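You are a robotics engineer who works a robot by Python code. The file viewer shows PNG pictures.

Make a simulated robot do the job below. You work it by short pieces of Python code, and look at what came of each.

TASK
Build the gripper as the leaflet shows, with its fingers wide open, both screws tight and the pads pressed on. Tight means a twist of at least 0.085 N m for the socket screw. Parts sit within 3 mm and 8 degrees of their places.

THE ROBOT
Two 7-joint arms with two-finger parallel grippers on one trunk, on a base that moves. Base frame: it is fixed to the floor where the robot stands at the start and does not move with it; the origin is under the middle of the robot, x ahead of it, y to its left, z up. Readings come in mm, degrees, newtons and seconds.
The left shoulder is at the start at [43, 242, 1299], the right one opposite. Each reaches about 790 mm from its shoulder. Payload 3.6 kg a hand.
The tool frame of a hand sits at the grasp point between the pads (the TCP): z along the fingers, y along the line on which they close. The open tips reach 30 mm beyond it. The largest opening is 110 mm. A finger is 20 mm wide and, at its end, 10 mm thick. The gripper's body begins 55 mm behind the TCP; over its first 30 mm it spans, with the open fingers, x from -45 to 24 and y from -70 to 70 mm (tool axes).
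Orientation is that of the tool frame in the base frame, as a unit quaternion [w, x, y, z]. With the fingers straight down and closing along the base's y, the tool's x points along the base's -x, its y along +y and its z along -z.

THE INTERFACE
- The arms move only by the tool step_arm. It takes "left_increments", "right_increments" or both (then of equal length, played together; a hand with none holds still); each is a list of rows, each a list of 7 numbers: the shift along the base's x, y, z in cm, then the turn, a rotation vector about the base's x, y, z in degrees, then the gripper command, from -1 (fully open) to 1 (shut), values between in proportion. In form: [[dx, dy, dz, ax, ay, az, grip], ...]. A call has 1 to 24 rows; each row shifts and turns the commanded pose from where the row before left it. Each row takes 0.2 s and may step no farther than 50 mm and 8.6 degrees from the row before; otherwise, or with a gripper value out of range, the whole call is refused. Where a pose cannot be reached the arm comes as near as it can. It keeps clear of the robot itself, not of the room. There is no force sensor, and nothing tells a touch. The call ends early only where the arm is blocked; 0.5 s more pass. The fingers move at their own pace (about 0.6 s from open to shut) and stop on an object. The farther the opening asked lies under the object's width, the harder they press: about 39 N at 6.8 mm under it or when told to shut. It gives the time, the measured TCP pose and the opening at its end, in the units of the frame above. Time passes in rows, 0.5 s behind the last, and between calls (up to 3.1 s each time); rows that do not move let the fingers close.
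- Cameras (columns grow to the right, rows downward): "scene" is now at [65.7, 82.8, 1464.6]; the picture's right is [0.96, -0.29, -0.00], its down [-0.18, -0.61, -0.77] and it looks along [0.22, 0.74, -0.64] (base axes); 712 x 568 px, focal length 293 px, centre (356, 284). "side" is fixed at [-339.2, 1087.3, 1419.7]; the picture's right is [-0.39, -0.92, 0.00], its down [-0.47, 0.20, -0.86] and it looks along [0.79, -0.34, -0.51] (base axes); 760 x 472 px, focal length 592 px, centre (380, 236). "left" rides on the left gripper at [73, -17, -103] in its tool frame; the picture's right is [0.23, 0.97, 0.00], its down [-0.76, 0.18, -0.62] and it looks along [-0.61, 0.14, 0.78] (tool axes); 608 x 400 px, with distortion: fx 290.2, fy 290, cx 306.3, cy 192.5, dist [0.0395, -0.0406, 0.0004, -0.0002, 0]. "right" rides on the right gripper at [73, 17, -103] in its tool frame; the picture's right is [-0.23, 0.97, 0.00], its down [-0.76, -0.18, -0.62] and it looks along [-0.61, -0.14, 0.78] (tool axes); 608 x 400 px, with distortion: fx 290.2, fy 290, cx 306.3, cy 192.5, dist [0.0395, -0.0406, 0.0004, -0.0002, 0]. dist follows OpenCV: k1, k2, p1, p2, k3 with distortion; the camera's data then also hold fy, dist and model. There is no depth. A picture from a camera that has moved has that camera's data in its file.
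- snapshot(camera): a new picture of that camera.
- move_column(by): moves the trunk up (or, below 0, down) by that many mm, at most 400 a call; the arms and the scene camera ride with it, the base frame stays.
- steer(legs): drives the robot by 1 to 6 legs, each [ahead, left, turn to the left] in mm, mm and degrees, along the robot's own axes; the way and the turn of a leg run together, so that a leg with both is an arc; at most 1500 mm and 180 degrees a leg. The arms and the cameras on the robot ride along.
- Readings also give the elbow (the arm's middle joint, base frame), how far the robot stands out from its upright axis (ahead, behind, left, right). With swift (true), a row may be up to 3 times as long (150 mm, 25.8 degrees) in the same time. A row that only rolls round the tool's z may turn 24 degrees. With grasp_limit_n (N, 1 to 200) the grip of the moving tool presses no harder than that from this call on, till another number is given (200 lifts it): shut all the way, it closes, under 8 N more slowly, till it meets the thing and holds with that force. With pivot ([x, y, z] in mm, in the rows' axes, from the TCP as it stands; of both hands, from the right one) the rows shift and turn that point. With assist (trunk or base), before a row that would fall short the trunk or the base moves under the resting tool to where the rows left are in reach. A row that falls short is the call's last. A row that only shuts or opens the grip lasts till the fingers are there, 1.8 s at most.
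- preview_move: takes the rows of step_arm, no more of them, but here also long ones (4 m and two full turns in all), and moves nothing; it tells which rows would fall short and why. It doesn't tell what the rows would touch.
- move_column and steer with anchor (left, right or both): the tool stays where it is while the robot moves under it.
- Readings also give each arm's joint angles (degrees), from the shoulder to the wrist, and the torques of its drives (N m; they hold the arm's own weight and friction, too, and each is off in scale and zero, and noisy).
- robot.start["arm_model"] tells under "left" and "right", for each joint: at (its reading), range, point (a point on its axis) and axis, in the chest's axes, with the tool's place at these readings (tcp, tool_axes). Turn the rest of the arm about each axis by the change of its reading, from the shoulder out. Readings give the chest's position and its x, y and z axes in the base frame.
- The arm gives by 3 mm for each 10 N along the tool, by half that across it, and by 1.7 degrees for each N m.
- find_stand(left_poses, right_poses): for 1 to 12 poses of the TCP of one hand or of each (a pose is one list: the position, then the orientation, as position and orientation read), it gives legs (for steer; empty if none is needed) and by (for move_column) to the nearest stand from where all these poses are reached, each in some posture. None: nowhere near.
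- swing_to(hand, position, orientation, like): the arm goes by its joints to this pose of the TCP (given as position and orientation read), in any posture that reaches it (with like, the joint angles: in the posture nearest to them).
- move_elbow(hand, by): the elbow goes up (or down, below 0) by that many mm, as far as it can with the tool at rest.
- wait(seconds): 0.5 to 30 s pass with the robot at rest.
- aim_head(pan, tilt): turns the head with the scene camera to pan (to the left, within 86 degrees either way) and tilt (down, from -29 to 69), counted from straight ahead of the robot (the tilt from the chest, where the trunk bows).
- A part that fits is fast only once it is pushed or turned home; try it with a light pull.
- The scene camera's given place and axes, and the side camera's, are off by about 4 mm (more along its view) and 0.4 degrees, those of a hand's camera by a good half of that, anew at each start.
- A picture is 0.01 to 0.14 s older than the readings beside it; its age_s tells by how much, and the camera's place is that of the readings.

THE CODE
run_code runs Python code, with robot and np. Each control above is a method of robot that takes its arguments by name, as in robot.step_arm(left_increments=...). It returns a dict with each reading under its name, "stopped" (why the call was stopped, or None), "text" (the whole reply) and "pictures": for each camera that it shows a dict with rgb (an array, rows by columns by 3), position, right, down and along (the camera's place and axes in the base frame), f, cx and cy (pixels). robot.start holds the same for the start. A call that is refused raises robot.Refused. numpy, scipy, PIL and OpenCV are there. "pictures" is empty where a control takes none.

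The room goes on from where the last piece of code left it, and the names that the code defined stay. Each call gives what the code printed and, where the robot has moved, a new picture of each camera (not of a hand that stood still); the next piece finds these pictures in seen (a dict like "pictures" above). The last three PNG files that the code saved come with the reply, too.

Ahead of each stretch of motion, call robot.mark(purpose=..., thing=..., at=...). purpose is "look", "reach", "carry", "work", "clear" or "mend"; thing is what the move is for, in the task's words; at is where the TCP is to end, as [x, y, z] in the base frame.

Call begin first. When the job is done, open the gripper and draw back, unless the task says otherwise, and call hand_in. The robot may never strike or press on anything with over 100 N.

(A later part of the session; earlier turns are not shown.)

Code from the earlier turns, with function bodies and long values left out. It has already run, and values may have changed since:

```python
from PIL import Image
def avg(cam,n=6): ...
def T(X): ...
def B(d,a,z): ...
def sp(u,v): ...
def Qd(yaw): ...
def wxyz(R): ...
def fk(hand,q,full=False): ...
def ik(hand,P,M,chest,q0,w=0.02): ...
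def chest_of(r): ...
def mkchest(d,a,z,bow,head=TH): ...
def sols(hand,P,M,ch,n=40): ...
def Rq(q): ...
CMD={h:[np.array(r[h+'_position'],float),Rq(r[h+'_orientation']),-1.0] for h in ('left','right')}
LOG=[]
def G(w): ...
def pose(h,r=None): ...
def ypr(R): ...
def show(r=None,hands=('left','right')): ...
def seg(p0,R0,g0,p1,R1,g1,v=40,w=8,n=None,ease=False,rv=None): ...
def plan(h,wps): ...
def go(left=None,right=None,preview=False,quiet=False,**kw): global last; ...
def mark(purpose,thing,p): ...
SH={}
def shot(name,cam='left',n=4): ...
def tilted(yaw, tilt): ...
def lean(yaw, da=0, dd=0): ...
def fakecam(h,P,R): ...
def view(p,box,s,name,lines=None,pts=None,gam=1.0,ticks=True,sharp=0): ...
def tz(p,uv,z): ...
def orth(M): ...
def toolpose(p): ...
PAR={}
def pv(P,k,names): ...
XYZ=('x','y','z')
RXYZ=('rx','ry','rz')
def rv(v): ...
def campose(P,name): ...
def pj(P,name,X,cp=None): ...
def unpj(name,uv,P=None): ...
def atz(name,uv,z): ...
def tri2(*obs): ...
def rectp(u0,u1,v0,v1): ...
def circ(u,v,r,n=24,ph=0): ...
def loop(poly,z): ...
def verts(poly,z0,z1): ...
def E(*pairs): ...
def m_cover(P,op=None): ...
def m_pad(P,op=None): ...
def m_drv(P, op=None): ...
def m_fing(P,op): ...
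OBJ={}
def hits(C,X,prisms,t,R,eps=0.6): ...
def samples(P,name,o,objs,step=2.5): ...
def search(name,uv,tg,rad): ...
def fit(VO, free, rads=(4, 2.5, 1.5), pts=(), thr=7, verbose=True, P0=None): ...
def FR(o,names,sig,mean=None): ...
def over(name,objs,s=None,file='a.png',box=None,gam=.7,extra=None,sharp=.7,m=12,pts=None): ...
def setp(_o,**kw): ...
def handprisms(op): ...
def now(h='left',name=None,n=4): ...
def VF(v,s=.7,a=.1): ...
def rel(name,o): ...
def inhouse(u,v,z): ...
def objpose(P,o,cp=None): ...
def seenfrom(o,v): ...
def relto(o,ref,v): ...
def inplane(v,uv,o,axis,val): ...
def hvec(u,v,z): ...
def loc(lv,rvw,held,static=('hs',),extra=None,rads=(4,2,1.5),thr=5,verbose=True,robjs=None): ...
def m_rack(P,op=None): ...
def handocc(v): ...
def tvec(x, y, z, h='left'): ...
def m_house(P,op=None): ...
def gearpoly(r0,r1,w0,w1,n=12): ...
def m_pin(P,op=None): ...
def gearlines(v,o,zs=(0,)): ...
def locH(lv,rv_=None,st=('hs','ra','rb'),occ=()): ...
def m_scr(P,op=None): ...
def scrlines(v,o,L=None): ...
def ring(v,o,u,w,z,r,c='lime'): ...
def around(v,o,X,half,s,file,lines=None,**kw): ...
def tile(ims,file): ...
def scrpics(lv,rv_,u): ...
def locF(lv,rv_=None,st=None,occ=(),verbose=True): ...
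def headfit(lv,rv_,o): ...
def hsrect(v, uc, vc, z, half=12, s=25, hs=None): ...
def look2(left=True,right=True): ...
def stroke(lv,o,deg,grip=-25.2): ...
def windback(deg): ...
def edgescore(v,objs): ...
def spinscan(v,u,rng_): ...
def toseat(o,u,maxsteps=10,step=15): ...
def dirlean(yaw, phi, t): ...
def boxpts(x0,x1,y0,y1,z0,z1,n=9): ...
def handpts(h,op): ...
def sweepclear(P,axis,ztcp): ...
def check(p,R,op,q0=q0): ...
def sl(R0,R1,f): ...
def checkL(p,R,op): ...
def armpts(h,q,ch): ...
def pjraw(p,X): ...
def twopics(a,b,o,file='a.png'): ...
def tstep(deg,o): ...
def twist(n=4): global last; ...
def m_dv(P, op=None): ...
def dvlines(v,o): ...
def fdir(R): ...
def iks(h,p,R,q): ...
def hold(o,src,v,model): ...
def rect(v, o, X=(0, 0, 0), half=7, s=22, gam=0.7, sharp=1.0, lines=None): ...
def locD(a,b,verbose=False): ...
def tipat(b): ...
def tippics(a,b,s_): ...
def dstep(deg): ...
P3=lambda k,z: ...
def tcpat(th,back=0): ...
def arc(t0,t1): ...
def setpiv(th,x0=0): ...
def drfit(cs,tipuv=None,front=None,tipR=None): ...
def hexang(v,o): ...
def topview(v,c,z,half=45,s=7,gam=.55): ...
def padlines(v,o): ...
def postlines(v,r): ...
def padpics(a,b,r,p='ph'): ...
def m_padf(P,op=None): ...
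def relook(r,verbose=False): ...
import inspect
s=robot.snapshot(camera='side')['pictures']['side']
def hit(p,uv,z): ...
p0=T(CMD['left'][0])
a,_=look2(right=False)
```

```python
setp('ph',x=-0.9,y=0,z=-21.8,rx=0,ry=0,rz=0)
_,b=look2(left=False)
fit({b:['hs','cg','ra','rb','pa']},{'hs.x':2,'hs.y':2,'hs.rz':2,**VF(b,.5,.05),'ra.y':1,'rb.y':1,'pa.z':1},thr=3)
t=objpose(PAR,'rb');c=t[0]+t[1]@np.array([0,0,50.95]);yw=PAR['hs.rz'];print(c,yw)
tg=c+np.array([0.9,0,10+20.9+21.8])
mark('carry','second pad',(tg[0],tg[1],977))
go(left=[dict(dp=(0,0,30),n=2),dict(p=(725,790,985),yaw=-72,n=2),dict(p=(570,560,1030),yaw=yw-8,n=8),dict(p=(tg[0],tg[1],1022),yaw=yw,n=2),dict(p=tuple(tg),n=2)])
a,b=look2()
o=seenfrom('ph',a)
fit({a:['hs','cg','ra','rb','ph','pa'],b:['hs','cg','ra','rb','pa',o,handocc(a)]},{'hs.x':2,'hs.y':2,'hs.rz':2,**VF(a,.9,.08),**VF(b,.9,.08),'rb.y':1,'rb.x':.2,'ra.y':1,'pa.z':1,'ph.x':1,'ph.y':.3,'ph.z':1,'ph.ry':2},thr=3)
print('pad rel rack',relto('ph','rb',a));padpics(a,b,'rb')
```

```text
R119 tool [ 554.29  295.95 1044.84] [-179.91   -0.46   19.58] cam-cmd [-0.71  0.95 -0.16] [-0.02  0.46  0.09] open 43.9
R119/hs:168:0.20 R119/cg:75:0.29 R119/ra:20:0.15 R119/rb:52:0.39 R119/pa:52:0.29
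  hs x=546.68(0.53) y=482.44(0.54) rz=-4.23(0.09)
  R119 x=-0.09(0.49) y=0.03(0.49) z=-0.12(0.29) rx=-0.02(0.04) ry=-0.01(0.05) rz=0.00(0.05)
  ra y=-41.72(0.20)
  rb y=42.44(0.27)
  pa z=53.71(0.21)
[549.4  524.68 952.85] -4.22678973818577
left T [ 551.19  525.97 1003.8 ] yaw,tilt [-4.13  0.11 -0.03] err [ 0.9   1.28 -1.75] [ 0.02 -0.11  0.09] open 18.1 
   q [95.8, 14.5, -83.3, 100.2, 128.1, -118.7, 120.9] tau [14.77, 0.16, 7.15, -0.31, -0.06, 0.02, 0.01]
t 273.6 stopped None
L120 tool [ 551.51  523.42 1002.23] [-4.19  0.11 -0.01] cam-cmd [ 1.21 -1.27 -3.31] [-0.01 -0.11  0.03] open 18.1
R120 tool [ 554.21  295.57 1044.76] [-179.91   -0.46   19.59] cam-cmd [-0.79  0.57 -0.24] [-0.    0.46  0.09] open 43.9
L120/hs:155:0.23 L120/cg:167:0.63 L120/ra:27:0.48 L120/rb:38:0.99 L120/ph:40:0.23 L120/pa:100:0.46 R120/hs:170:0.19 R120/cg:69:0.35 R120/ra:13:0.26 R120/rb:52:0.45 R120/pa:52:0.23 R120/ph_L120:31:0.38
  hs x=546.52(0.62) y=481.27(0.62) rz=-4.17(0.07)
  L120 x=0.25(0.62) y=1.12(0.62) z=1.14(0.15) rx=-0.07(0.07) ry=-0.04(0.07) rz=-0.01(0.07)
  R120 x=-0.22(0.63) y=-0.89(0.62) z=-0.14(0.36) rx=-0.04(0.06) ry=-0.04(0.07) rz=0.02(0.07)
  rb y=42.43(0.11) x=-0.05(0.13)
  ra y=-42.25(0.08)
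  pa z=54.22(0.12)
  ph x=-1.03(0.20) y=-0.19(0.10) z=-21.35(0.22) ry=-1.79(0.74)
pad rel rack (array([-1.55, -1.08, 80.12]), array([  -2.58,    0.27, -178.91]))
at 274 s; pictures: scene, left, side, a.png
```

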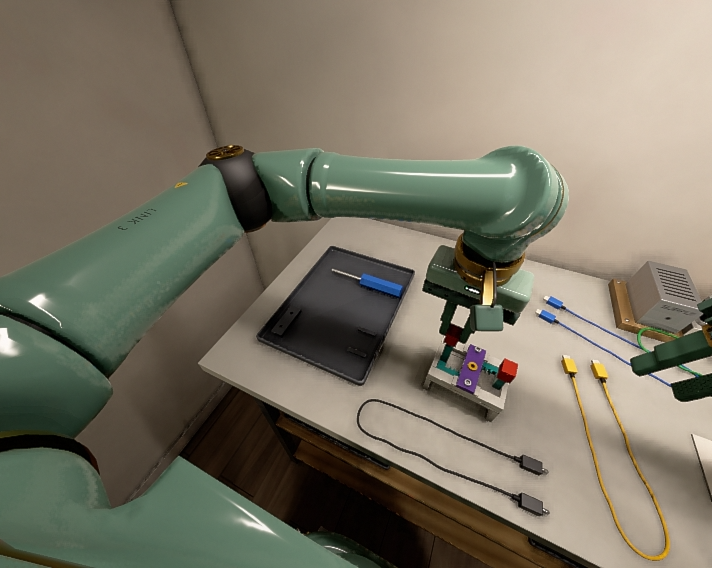

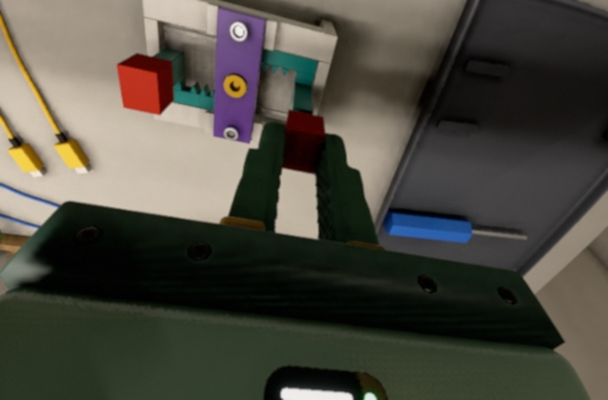

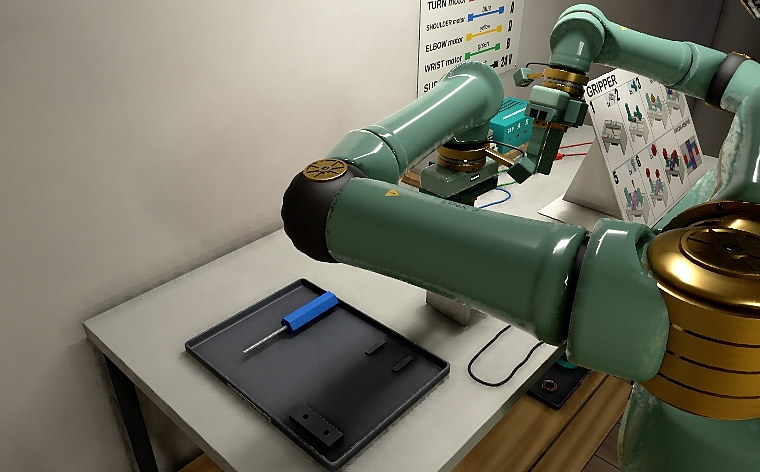

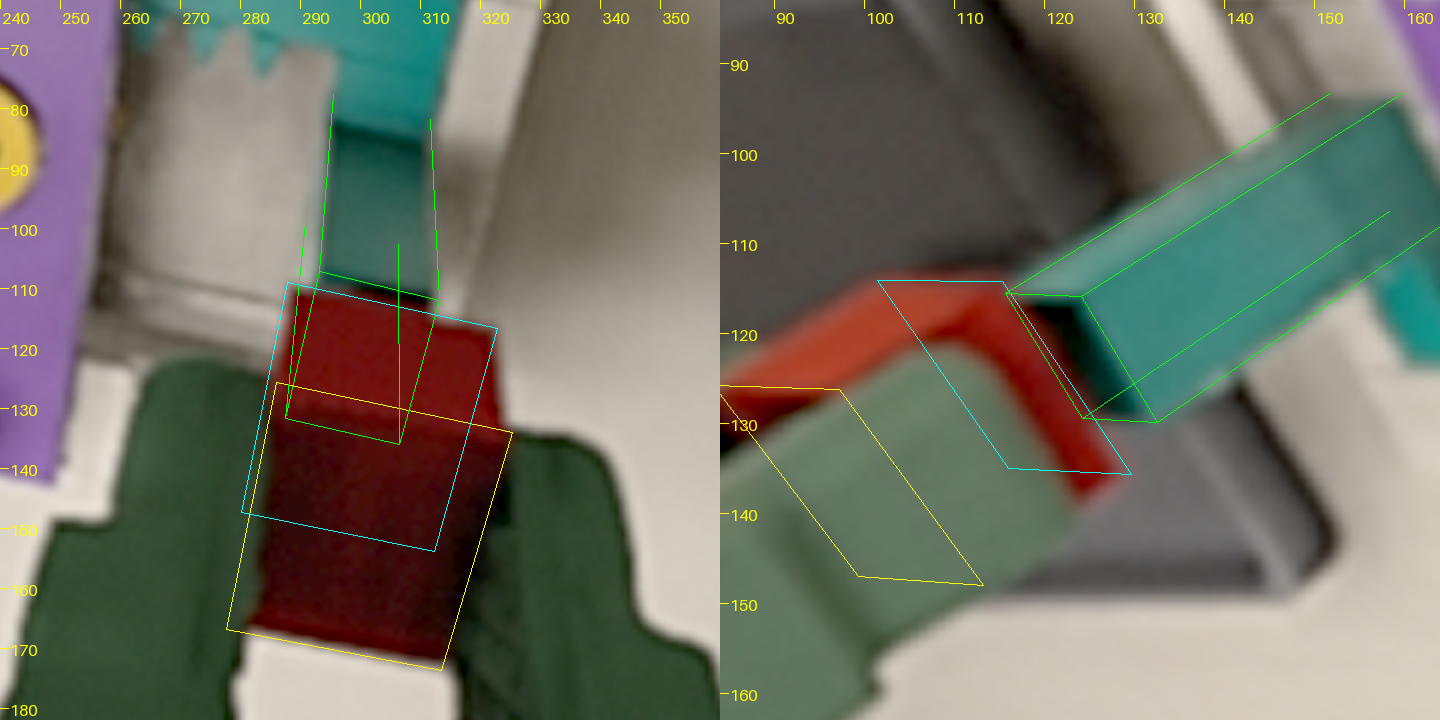

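```python
ims=[view(SH[v],(165,75,235,145),7,None,gam=.7,sharp=.7) for v in ('R113','R114','R115','R116')]
tile(ims,'c.png')
ims=[view(SH[v],(165,75,235,145),7,None,gam=.7,sharp=.7) for v in ('R119','R120')]+[view(SH['L120'],(110,35,200,125),490/90,None,gam=.7,sharp=.7)]
tile(ims,'d.png')
I1=Image.open('c.png');I2=Image.open('d.png');I=Image.new('RGB',(I1.width,I1.height+I2.height));I.paste(I1,(0,0));I.paste(I2,(0,I1.height));I.save('e.png')
for r in LOG[-16:]:
    print(r['t'],T(np.array(r['left_position'])),r['left_opening'],r['left_joint torques'])
```

```text
249.1 [686.72 726.24 896.9 ] 26.8 [15.75, 1.05, 6.12, 0.25, -0.11, 0.1, 0.09]
250.4 [687.68 731.51 923.9 ] 37.6 [16.89, 1.19, 7.17, 0.52, 0.25, 0.1, 0.07]
253.8 [733.4  686.73 929.3 ] 29.7 [18.39, 0.59, 5.35, 2.0, 0.01, 0.02, 0.17]
255.1 [734.24 689.31 901.  ] 18.1 [18.46, 0.11, 5.03, 1.68, 0.07, -0.03, 0.05]
258.2 [ 543.81  441.09 1000.  ] 18.2 [14.74, 0.16, 7.28, -0.53, -0.05, 0.08, 0.06]
258.9 [541.61 443.51 992.5 ] 18.2 [15.24, -0.17, 7.36, -0.39, 0.08, 0.0, 0.0]
259.8 [542.56 441.98 982.4 ] 18.2 [14.85, -0.12, 7.22, -0.19, -0.01, 0.08, 0.04]
260.8 [541.68 439.52 973.3 ] 18.2 [14.84, -0.3, 7.02, 0.41, -0.03, 0.11, 0.07]
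261.6 [542.22 440.49 971.  ] 18.2 [9.13, -1.22, 2.73, -0.63, -0.21, 0.39, 0.0]
262.2 [542.22 440.49 971.  ] 18.2 [6.7, -1.2, 0.41, -0.89, -0.21, 0.46, 0.06]
263.0 [543.39 440.4  971.3 ] 18.2 [15.78, -0.22, 7.44, 0.07, 0.08, 0.05, 0.03]
263.7 [544.13 439.85 974.3 ] 18.2 [16.01, -0.36, 7.86, 0.38, -0.12, -0.01, 0.13]
265.2 [ 543.45  441.03 1011.2 ] 30.2 [14.23, -0.14, 7.04, -1.1, 0.05, -0.05, 0.06]
268.5 [743.06 823.8  935.  ] 30.2 [18.19, 2.07, 4.23, 3.7, -0.05, 0.01, 0.13]
270.0 [744.85 826.06 908.1 ] 18.1 [18.65, 1.2, 4.05, 3.28, -0.09, -0.04, 0.06]
273.6 [ 551.19  525.97 1003.8 ] 18.1 [14.77, 0.16, 7.15, -0.31, -0.06, 0.02, 0.01]
at 274 s; pictures: c.png, d.png, e.png
```

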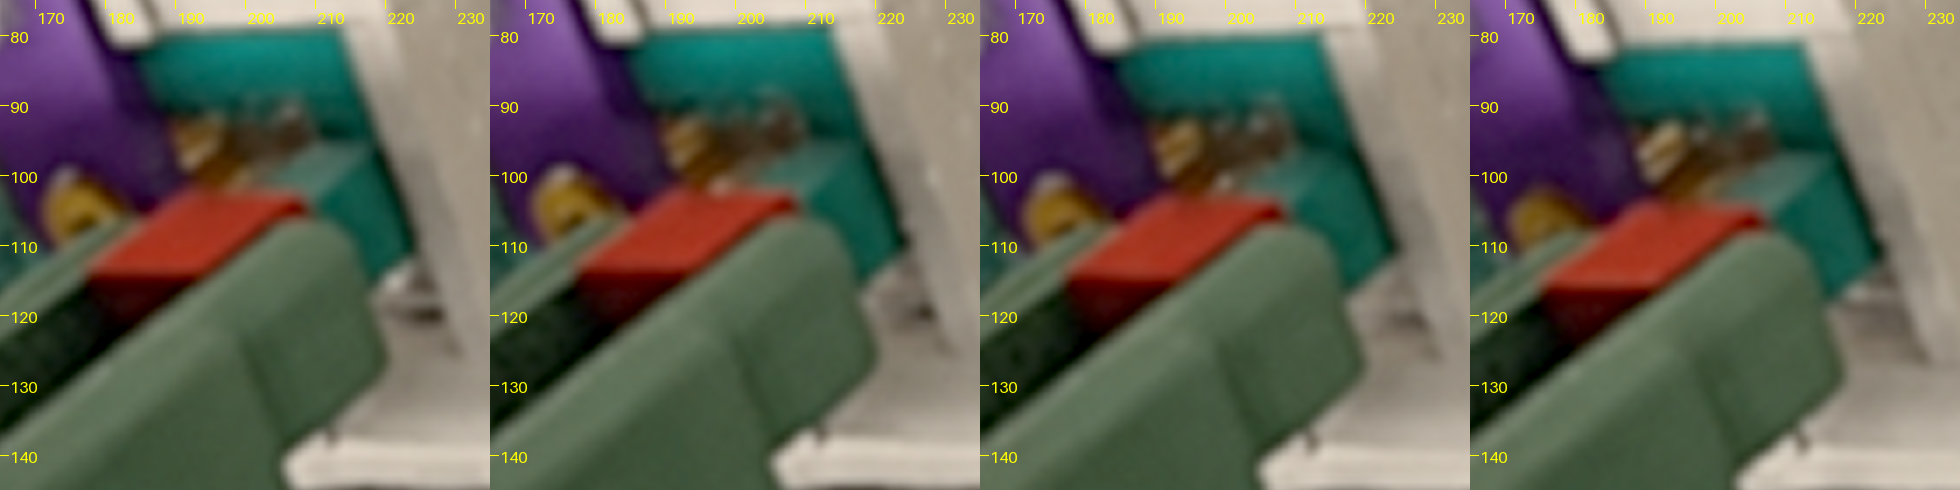

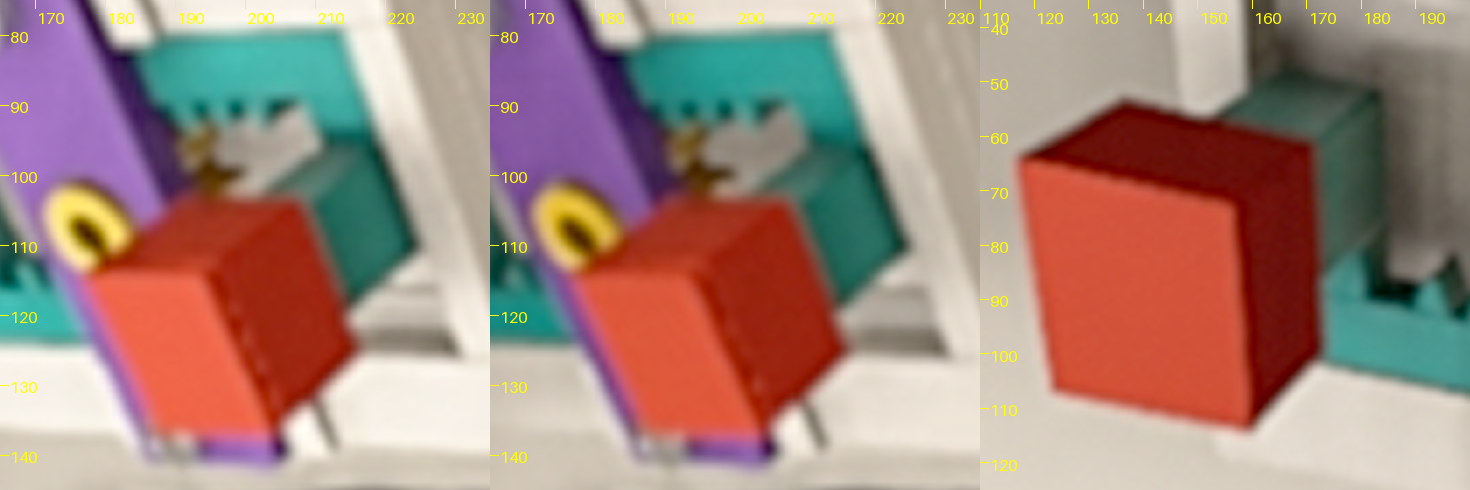

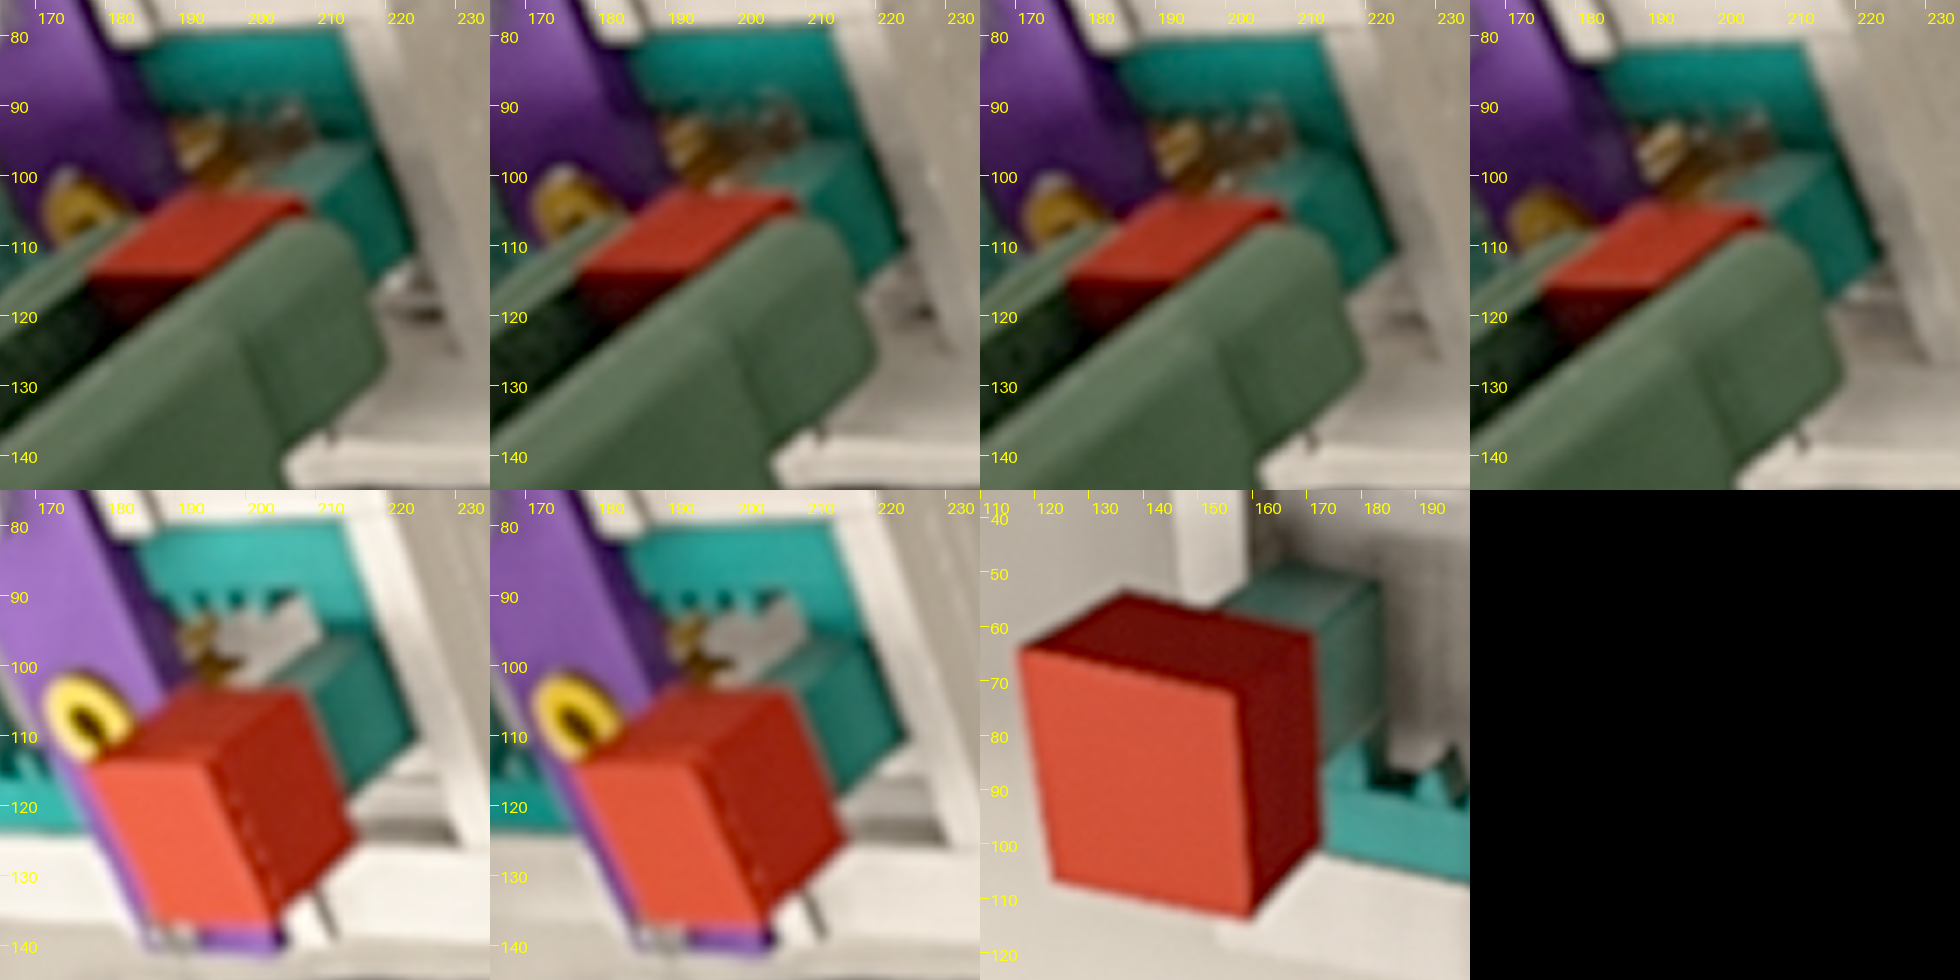

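```python
setp('ph',ry=0)
a,b='L120','R120';o=seenfrom('ph',a)
fit({a:['hs','cg','ra','rb','ph','pa'],b:['hs','cg','ra','rb','pa',o,handocc(a)]},{'hs.x':2,'hs.y':2,'hs.rz':2,**VF(a,.9,.08),**VF(b,.9,.08),'rb.y':1,'rb.x':.2,'rb.rz':.5,'ra.y':1,'pa.z':1,'ph.x':1,'ph.y':.3,'ph.z':1},thr=3)
r,w=relto('ph','rb',a);print(r,w)
d=objpose(PAR,'rb')[1]@np.array([-r[0],-r[1],0]);print(d)
go(left=[dict(dp=(d[0],d[1],0),yaw=-4.6,n=1),dict(dp=(0,0,-(r[2]-20.9-50.95-2.5)),n=1)])
a,b=relook('rb',verbose=True)
```

```text
L120/hs:153:0.26 L120/cg:167:0.64 L120/ra:27:0.51 L120/rb:32:0.96 L120/ph:49:0.32 L120/pa:100:0.41 R120/hs:172:0.19 R120/cg:70:0.37 R120/ra:13:0.30 R120/rb:49:0.49 R120/pa:52:0.24 R120/ph_L120:31:0.36
  hs x=546.51(0.62) y=481.15(0.62) rz=-4.16(0.07)
  L120 x=0.24(0.62) y=1.00(0.62) z=1.17(0.16) rx=-0.07(0.07) ry=-0.03(0.07) rz=-0.02(0.07)
  R120 x=-0.24(0.63) y=-0.98(0.62) z=-0.15(0.37) rx=-0.05(0.06) ry=-0.04(0.07) rz=0.03(0.07)
  rb y=42.16(0.13) x=0.03(0.13) rz=179.03(0.48)
  ra y=-42.27(0.08)
  pa z=54.25(0.12)
  ph x=-0.57(0.13) y=-0.17(0.09) z=-21.56(0.23)
[-1.94 -1.37 79.94] [   0.23    0.3  -179.08]
[-2.05 -1.19 -0.01]
left T [548.04 524.32 999.1 ] yaw,tilt [-4.85  0.    0.  ] err [-0.21  0.83 -0.86] [ 0.    0.   -0.25] open 18.1 
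   q [95.1, 14.3, -83.5, 100.5, 127.4, -118.3, 120.6] tau [15.62, -0.03, 7.29, -0.25, -0.03, 0.0, 0.1]
t 274.3 stopped None
L121 tool [548.67 522.82 997.72] [-4.69 -0.06  0.02] cam-cmd [ 0.42 -0.67 -2.24] [ 0.02  0.06 -0.09] open 18.1
R121 tool [ 554.36  295.91 1044.75] [-179.91   -0.47   19.58] cam-cmd [-0.64  0.91 -0.25] [-0.02  0.47  0.09] open 43.9
L121/hs:165:0.22 L121/cg:165:0.68 L121/ra:29:0.59 L121/rb:29:0.86 L121/ph:50:0.35 R121/hs:168:0.16 R121/cg:70:0.39 R121/ra:14:0.42 R121/rb:47:0.37 R121/ph_L121:31:0.33
  hs x=546.28(0.62) y=481.76(0.62) rz=-4.17(0.07)
  L121 x=0.50(0.62) y=0.45(0.62) z=0.58(0.14) rx=-0.05(0.07) ry=0.01(0.07) rz=-0.02(0.07)
  R121 x=-0.45(0.63) y=-0.57(0.63) z=-0.12(0.39) rx=-0.04(0.06) ry=-0.03(0.07) rz=0.04(0.07)
  rb y=42.40(0.12) x=0.10(0.13)
pad rel rack (array([ 0.42,  0.83, 74.85]), array([   0.56,    0.25, -179.57])) rack [ 0.1  42.4  -9.63] hs [546.28 481.76  -4.17]
at 274 s; pictures: scene, left, side, a.png
```

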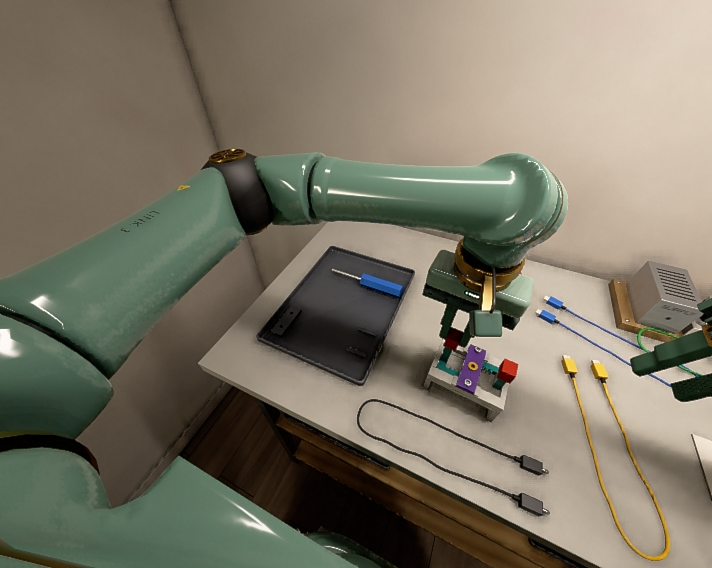

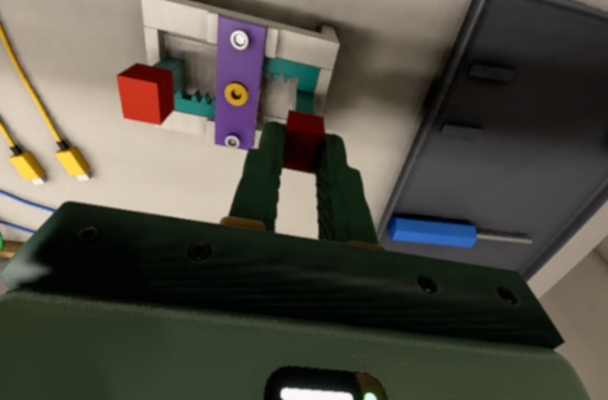

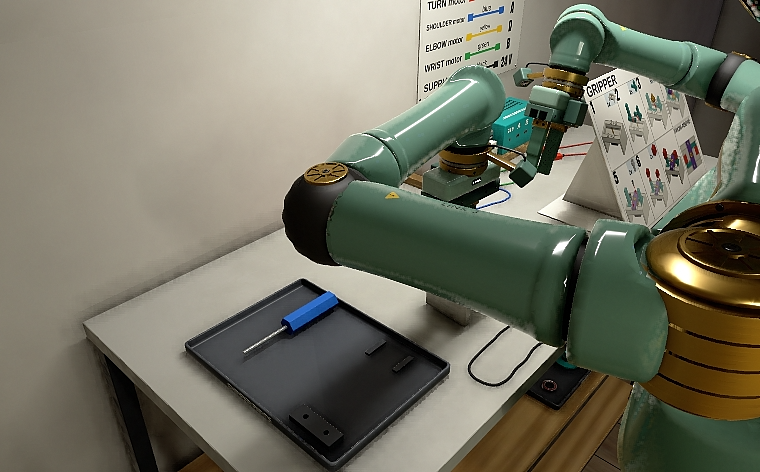

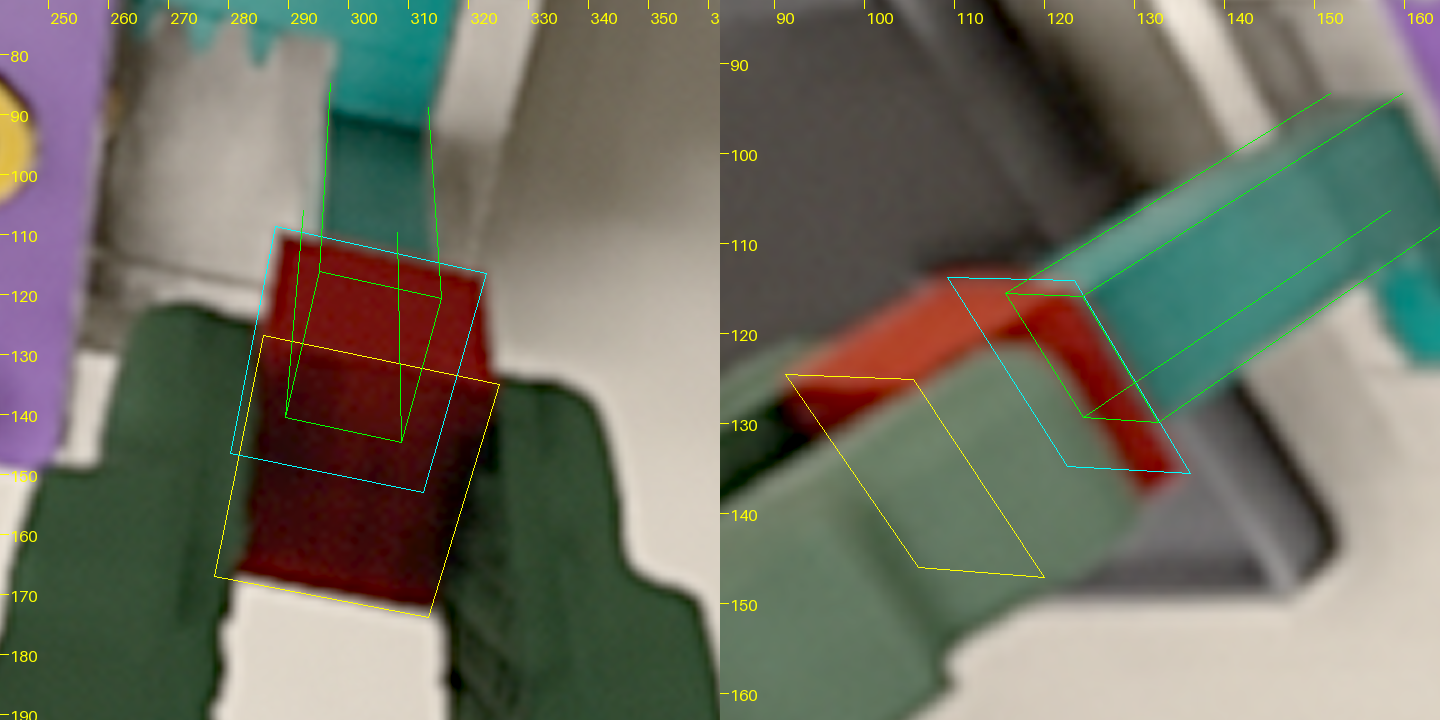

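```python
d=hvec(0.3,0.7,0)
go(left=[dict(dp=(d[0],d[1],0),n=1),dict(dp=(0,0,-8),n=2)])
a,b=relook('rb',verbose=True)
```

```text
left T [548.45 523.04 994.  ] yaw,tilt [-4.72  0.22 -0.06] err [-0.15 -1.13  2.04] [ 0.04 -0.23 -0.12] open 18.1 
   q [94.3, 14.3, -83.8, 100.5, 126.1, -117.9, 120.3] tau [14.59, -0.96, 6.96, -0.58, 0.02, 0.02, 0.04]
t 275.3 stopped None
L122 tool [549.36 524.92 991.11] [-4.74  0.17 -0.05] cam-cmd [ 0.76  0.75 -0.85] [-0.05 -0.17 -0.14] open 18.1
R122 tool [ 554.16  295.9  1044.83] [-179.91   -0.46   19.58] cam-cmd [-0.84  0.9  -0.17] [-0.01  0.45  0.09] open 43.9
L122/hs:167:0.22 L122/cg:163:0.68 L122/ra:29:0.41 L122/rb:28:0.85 L122/ph:50:0.31 R122/hs:166:0.15 R122/cg:70:0.36 R122/ra:15:0.44 R122/rb:43:0.48 R122/ph_L122:30:0.38
  hs x=546.59(0.62) y=482.85(0.62) rz=-4.23(0.07)
  L122 x=0.09(0.62) y=-0.56(0.62) z=1.08(0.14) rx=-0.03(0.07) ry=0.01(0.07) rz=0.00(0.07)
  R122 x=-0.15(0.63) y=0.34(0.63) z=0.11(0.39) rx=-0.04(0.06) ry=-0.03(0.07) rz=0.00(0.07)
  rb y=41.95(0.12) x=0.07(0.13)
pad rel rack (array([ 0.43,  0.4 , 68.73]), array([   0.2 ,    0.29, -179.54])) rack [ 0.07 41.95 -9.63] hs [546.59 482.85  -4.23]
at 275 s; pictures: scene, left, side, a.png
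```

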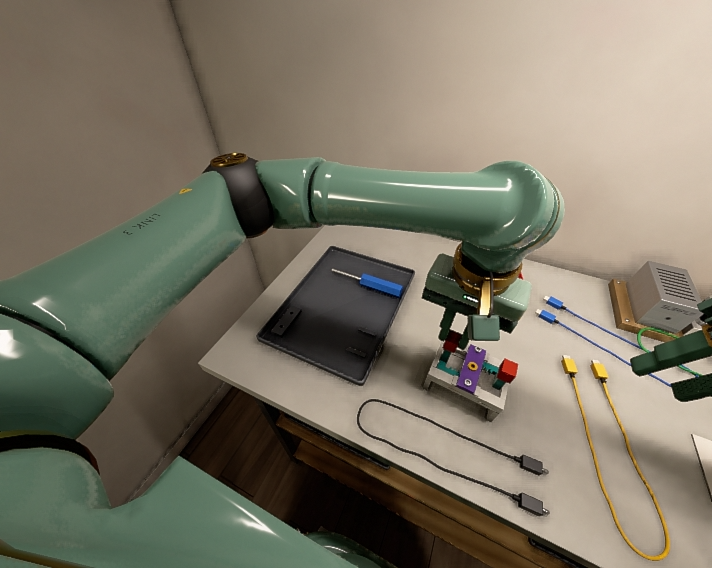

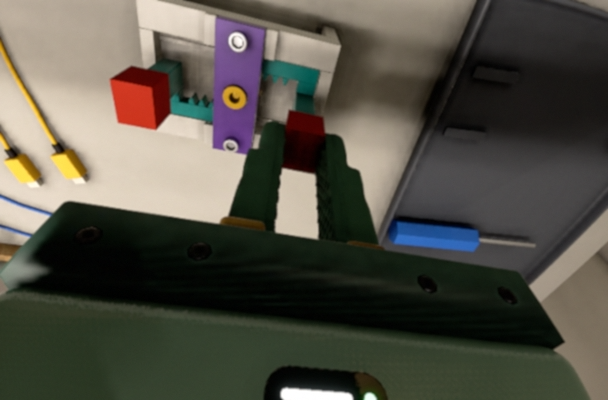

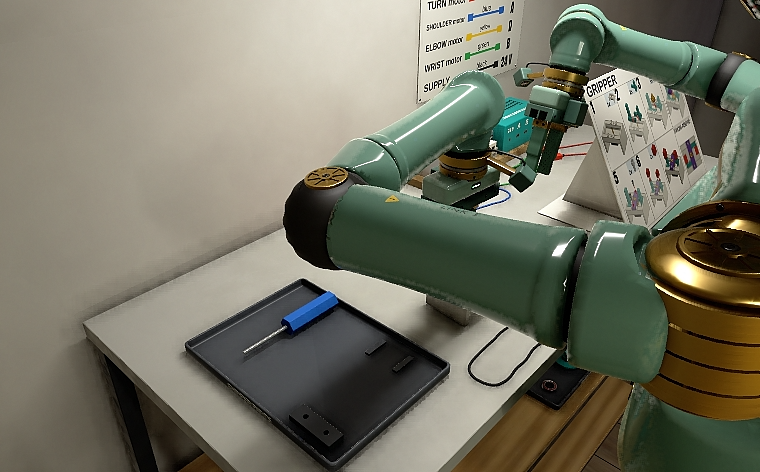

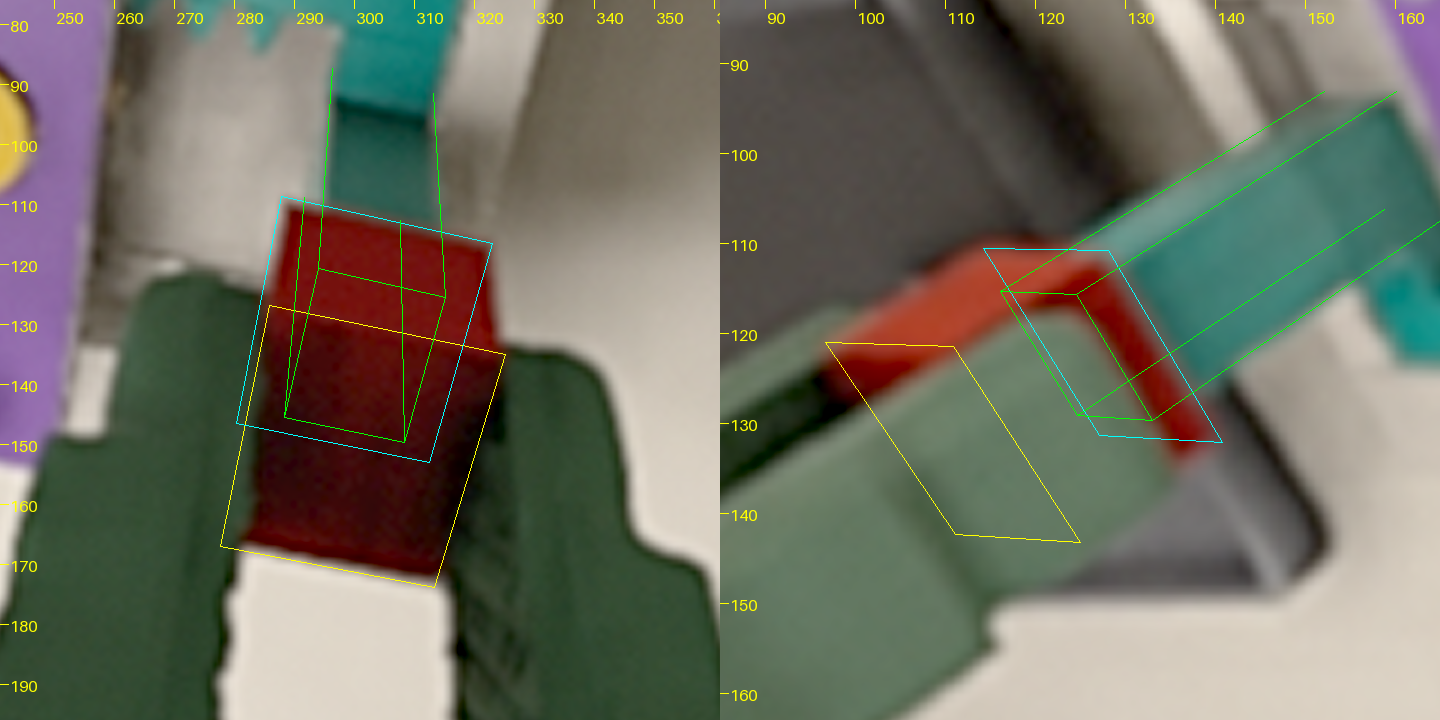

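```python
p0=T(CMD['left'][0]);print(p0)
mark('work','press the second pad on',(p0[0],p0[1],976.4))
d=hvec(0.1,0.5,0)
go(left=[dict(dp=(d[0],d[1],-14.5),n=3),dict(dp=(0,0,-6),n=2)])
a,b=relook('rb',verbose=True)
```

```text
[548.6  524.17 991.96]
left T [550.03 523.64 976.4 ] yaw,tilt [-4.72  0.08 -0.14] err [ 1.3  -1.02  4.94] [-0.09 -0.13 -0.12] open 18.1 
   q [91.0, 14.3, -83.3, 100.1, 123.2, -118.1, 119.7] tau [9.18, -1.77, 2.22, -0.36, 0.2, 0.45, 0.04]
t 276.4 stopped None
L123 tool [550.01 524.25 976.11] [-4.66  0.17 -0.07] cam-cmd [ 1.27 -0.41  4.65] [-0.07 -0.17 -0.06] open 18.1
R123 tool [ 553.5   295.67 1045.97] [-179.82   -0.25   19.65] cam-cmd [-1.5   0.67  0.97] [0.05 0.2  0.18] open 43.9
L123/hs:179:0.19 L123/cg:159:0.78 L123/ra:37:0.41 L123/rb:12:0.60 L123/ph:50:0.38 R123/hs:168:0.21 R123/cg:70:0.30 R123/ra:14:0.27 R123/rb:24:0.65 R123/ph_L123:27:0.45
  hs x=546.61(0.62) y=481.98(0.62) rz=-4.13(0.07)
  L123 x=0.26(0.62) y=0.18(0.62) z=0.54(0.12) rx=-0.03(0.07) ry=0.01(0.07) rz=0.02(0.07)
  R123 x=-0.26(0.63) y=-0.01(0.63) z=-0.81(0.38) rx=-0.11(0.06) ry=0.02(0.07) rz=-0.01(0.07)
  rb y=42.29(0.17) x=0.14(0.16)
pad rel rack (array([-0.21, -0.22, 53.19]), array([   0.2 ,    0.33, -179.54])) rack [ 0.14 42.29 -9.63] hs [546.61 481.98  -4.13]
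at 276 s; pictures: scene, left, side, a.png
```

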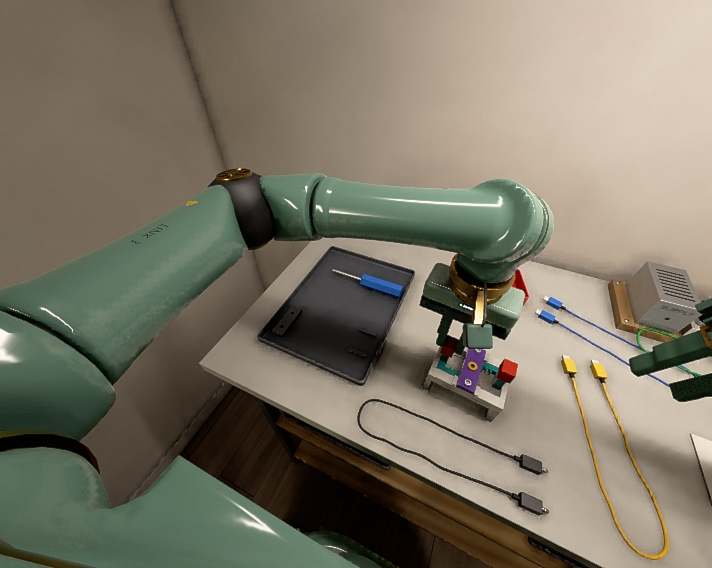

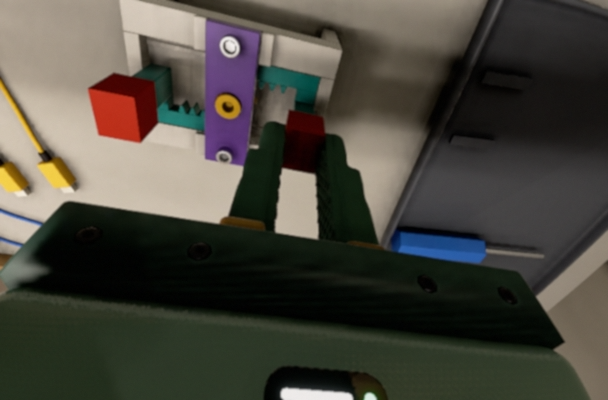

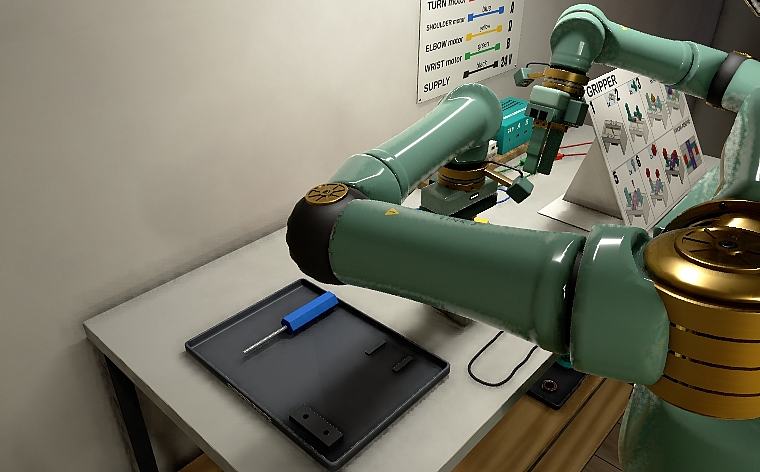

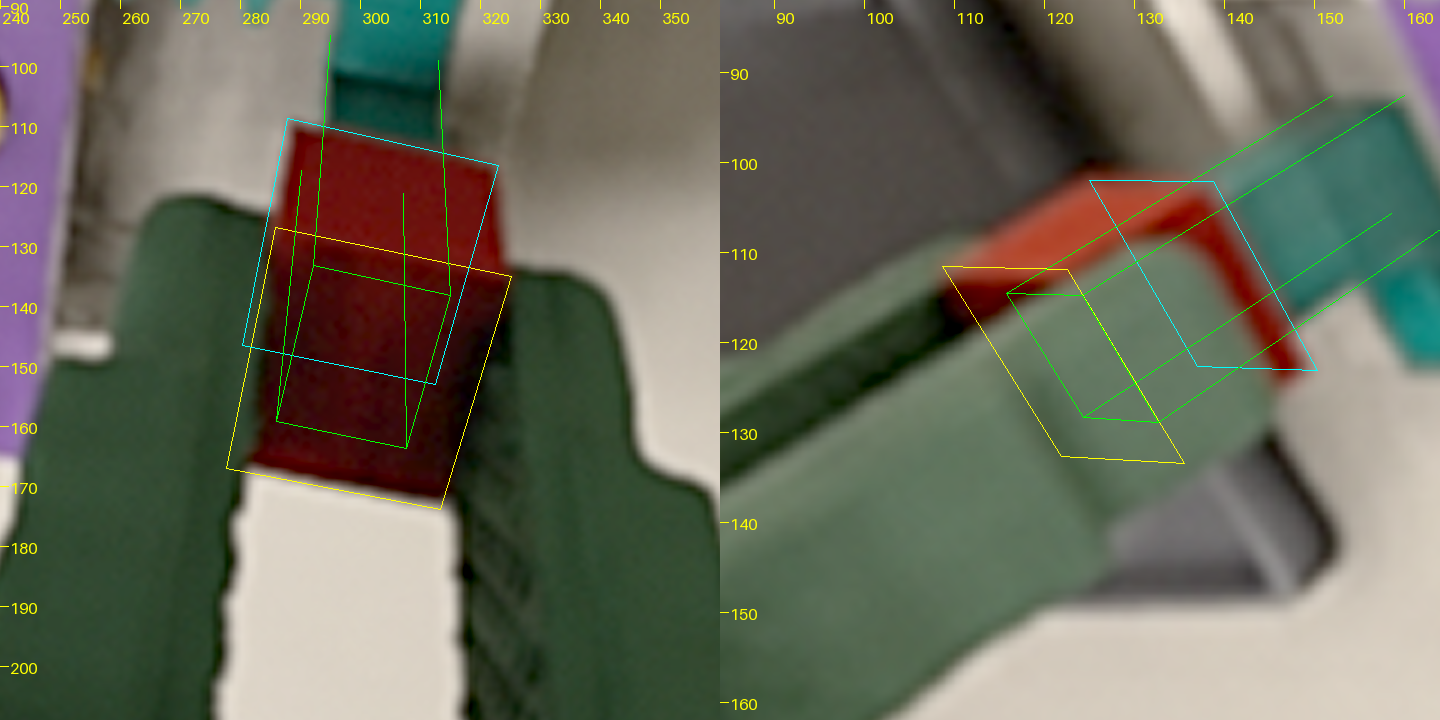

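```python
go(left=[dict(dp=(0,0,-4.2),n=1),dict(n=1)])
a,b=relook('rb',verbose=False)
```

```text
left T [550.03 523.64 976.3 ] yaw,tilt [-4.72  0.19 -0.17] err [ 1.3  -1.02  9.04] [-0.07 -0.25 -0.12] open 18.1 
   q [91.0, 14.3, -83.3, 99.9, 123.1, -118.0, 119.5] tau [6.21, -2.02, -0.48, -0.34, 0.2, 0.56, 0.08]
t 276.9 stopped None
L124 tool [549.92 524.18 976.04] [-4.65  0.2  -0.09] cam-cmd [ 1.19 -0.47  8.78] [-0.09 -0.2  -0.05] open 18.1
R124 tool [ 553.34  296.01 1046.07] [-179.91   -0.25   19.6 ] cam-cmd [-1.66  1.01  1.07] [0.   0.23 0.09] open 43.9
pad rel rack (array([-0.14, -0.17, 53.11]), array([   0.15,    0.34, -179.51])) rack [ 0.21 42.31 -9.63] hs [546.78 481.97  -4.17]
at 277 s; pictures: scene, side, a.png
```

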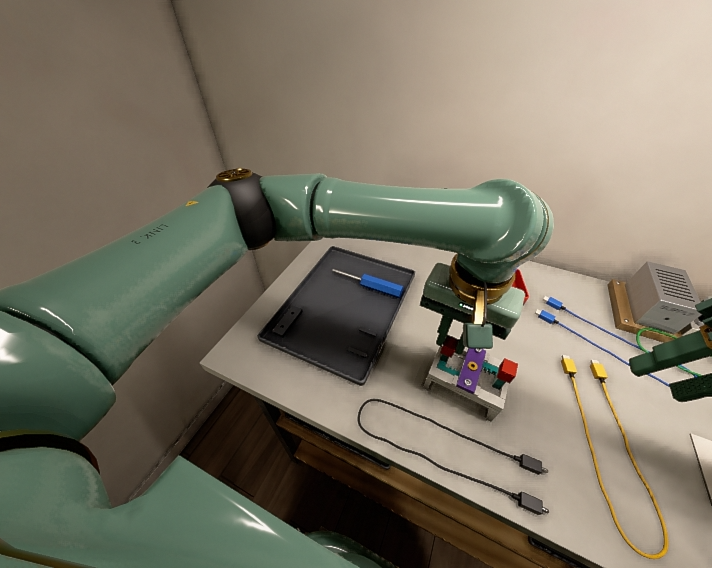

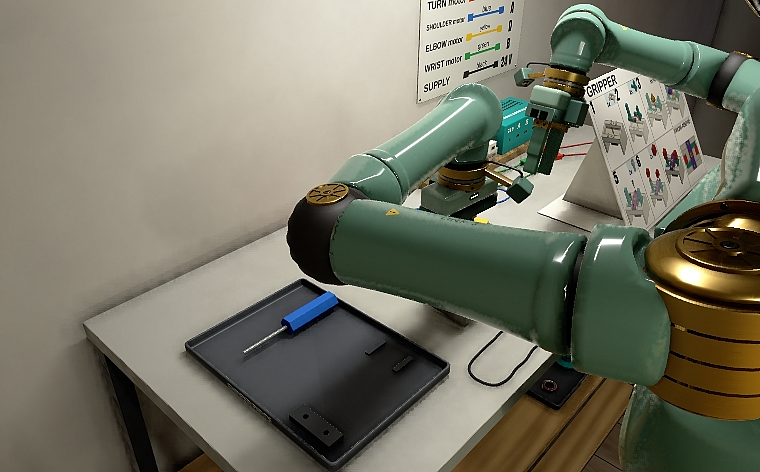

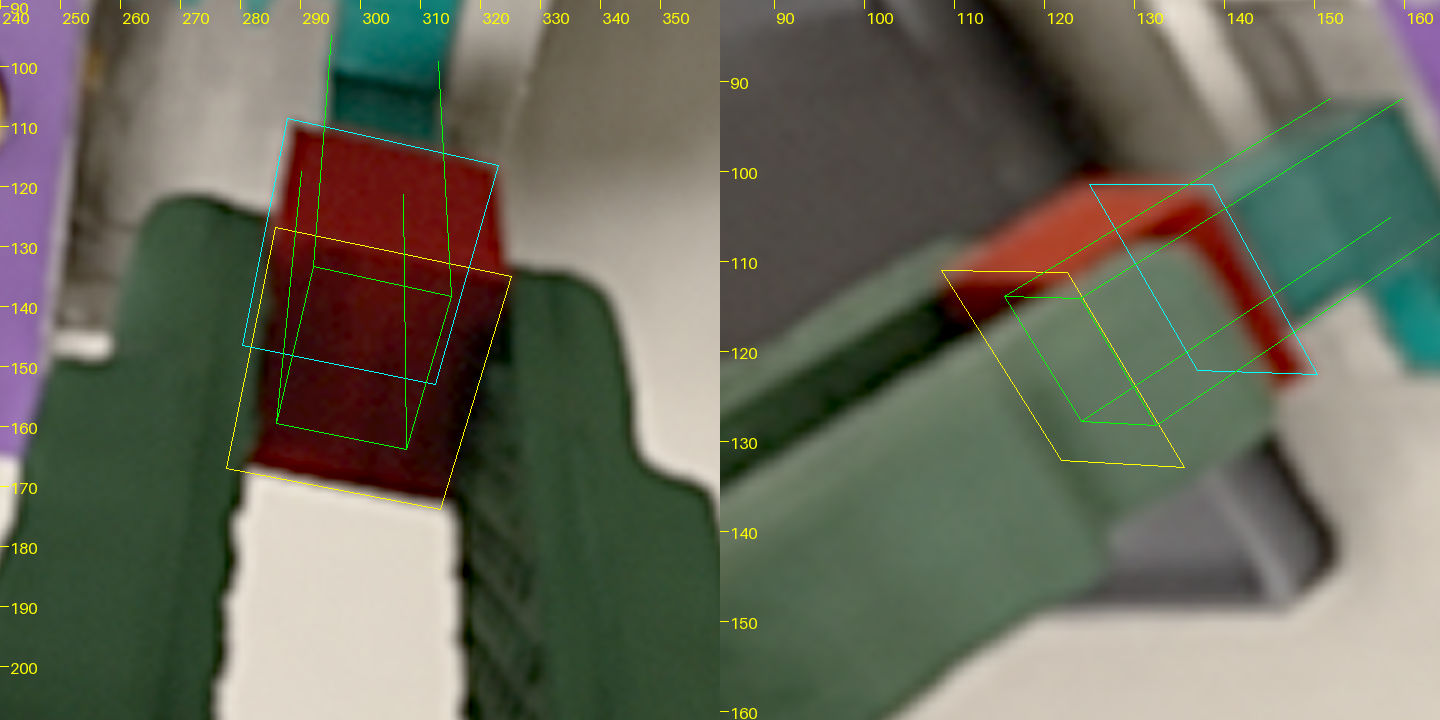

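```python
p0=T(CMD['left'][0])
mark('work','light pull on the second pad',(p0[0],p0[1],979.5))
go(left=[dict(dp=(0,0,13.7),n=4)])
a,b=look2();o=seenfrom('ph',a)
P2=dict(PAR)
fit({a:['hs','cg','ra','rb','ph','pa'],b:['hs','cg','ra','rb','pa',o,handocc(a)]},{'hs.x':2,'hs.y':2,'hs.z':2,'hs.rx':2,'hs.ry':2,'hs.rz':2,**VF(a,.9,.08),**FR(b,XYZ,.3,0),**FR(b,RXYZ,.03,0),'rb.y':1,'ra.y':1},thr=3,P0=P2)
cp=campose(P2,a);t,R=objpose(P2,'ph',cp);t0,R0=objpose(P2,'rb',cp);print('pad rel rack',R0.T@(t-t0))
tile([view(SH['L124'],(200,10,370,180),4,None,gam=.7),view(SH[a],(200,10,370,180),4,None,gam=.7)],'c.png')
tile([view(SH['R124'],(95,30,265,160),5,None,gam=.7),view(SH[b],(95,30,265,160),5,None,gam=.7)],'d.png')
```

```text
left T [549.18 524.9  979.  ] yaw,tilt [-4.72  0.14  0.08] err [ 0.44  0.25 -1.96] [ 0.13 -0.09 -0.12] open 18.1 
   q [91.8, 14.4, -83.7, 100.3, 123.7, -117.9, 119.8] tau [16.19, -1.35, 7.78, -0.04, 0.08, 0.04, 0.09]
t 278.0 stopped None
L125 tool [549.54 524.33 978.14] [-4.54  0.17  0.15] cam-cmd [ 0.81 -0.33 -2.82] [ 0.15 -0.17  0.06] open 18.1
R125 tool [ 553.78  295.65 1045.36] [-179.85   -0.43   19.56] cam-cmd [-1.22  0.65  0.36] [-0.03  0.41  0.15] open 43.9
L125/hs:183:0.22 L125/cg:161:0.69 L125/ra:37:0.28 L125/rb:10:0.50 L125/ph:50:0.46 L125/pa:112:0.44 R125/hs:168:0.18 R125/cg:76:0.34 R125/ra:15:0.26 R125/rb:25:0.45 R125/pa:54:0.29 R125/ph_L125:30:0.41
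  hs x=546.74(0.32) y=483.05(0.37) z=912.53(0.37) rx=0.33(0.08) ry=1.16(0.09) rz=-4.00(0.06)
  L125 x=0.39(0.32) y=0.62(0.37) z=0.73(0.38) rx=-0.02(0.07) ry=-0.01(0.07) rz=-0.04(0.06)
  R125 x=-0.04(0.28) y=-0.09(0.28) z=-0.10(0.28) rx=-0.00(0.03) ry=0.00(0.03) rz=0.01(0.03)
  rb y=42.40(0.16)
  ra y=-42.32(0.07)
pad rel rack [ 1.11  0.2  54.22]
at 278 s; pictures: scene, side, c.png, d.png
```

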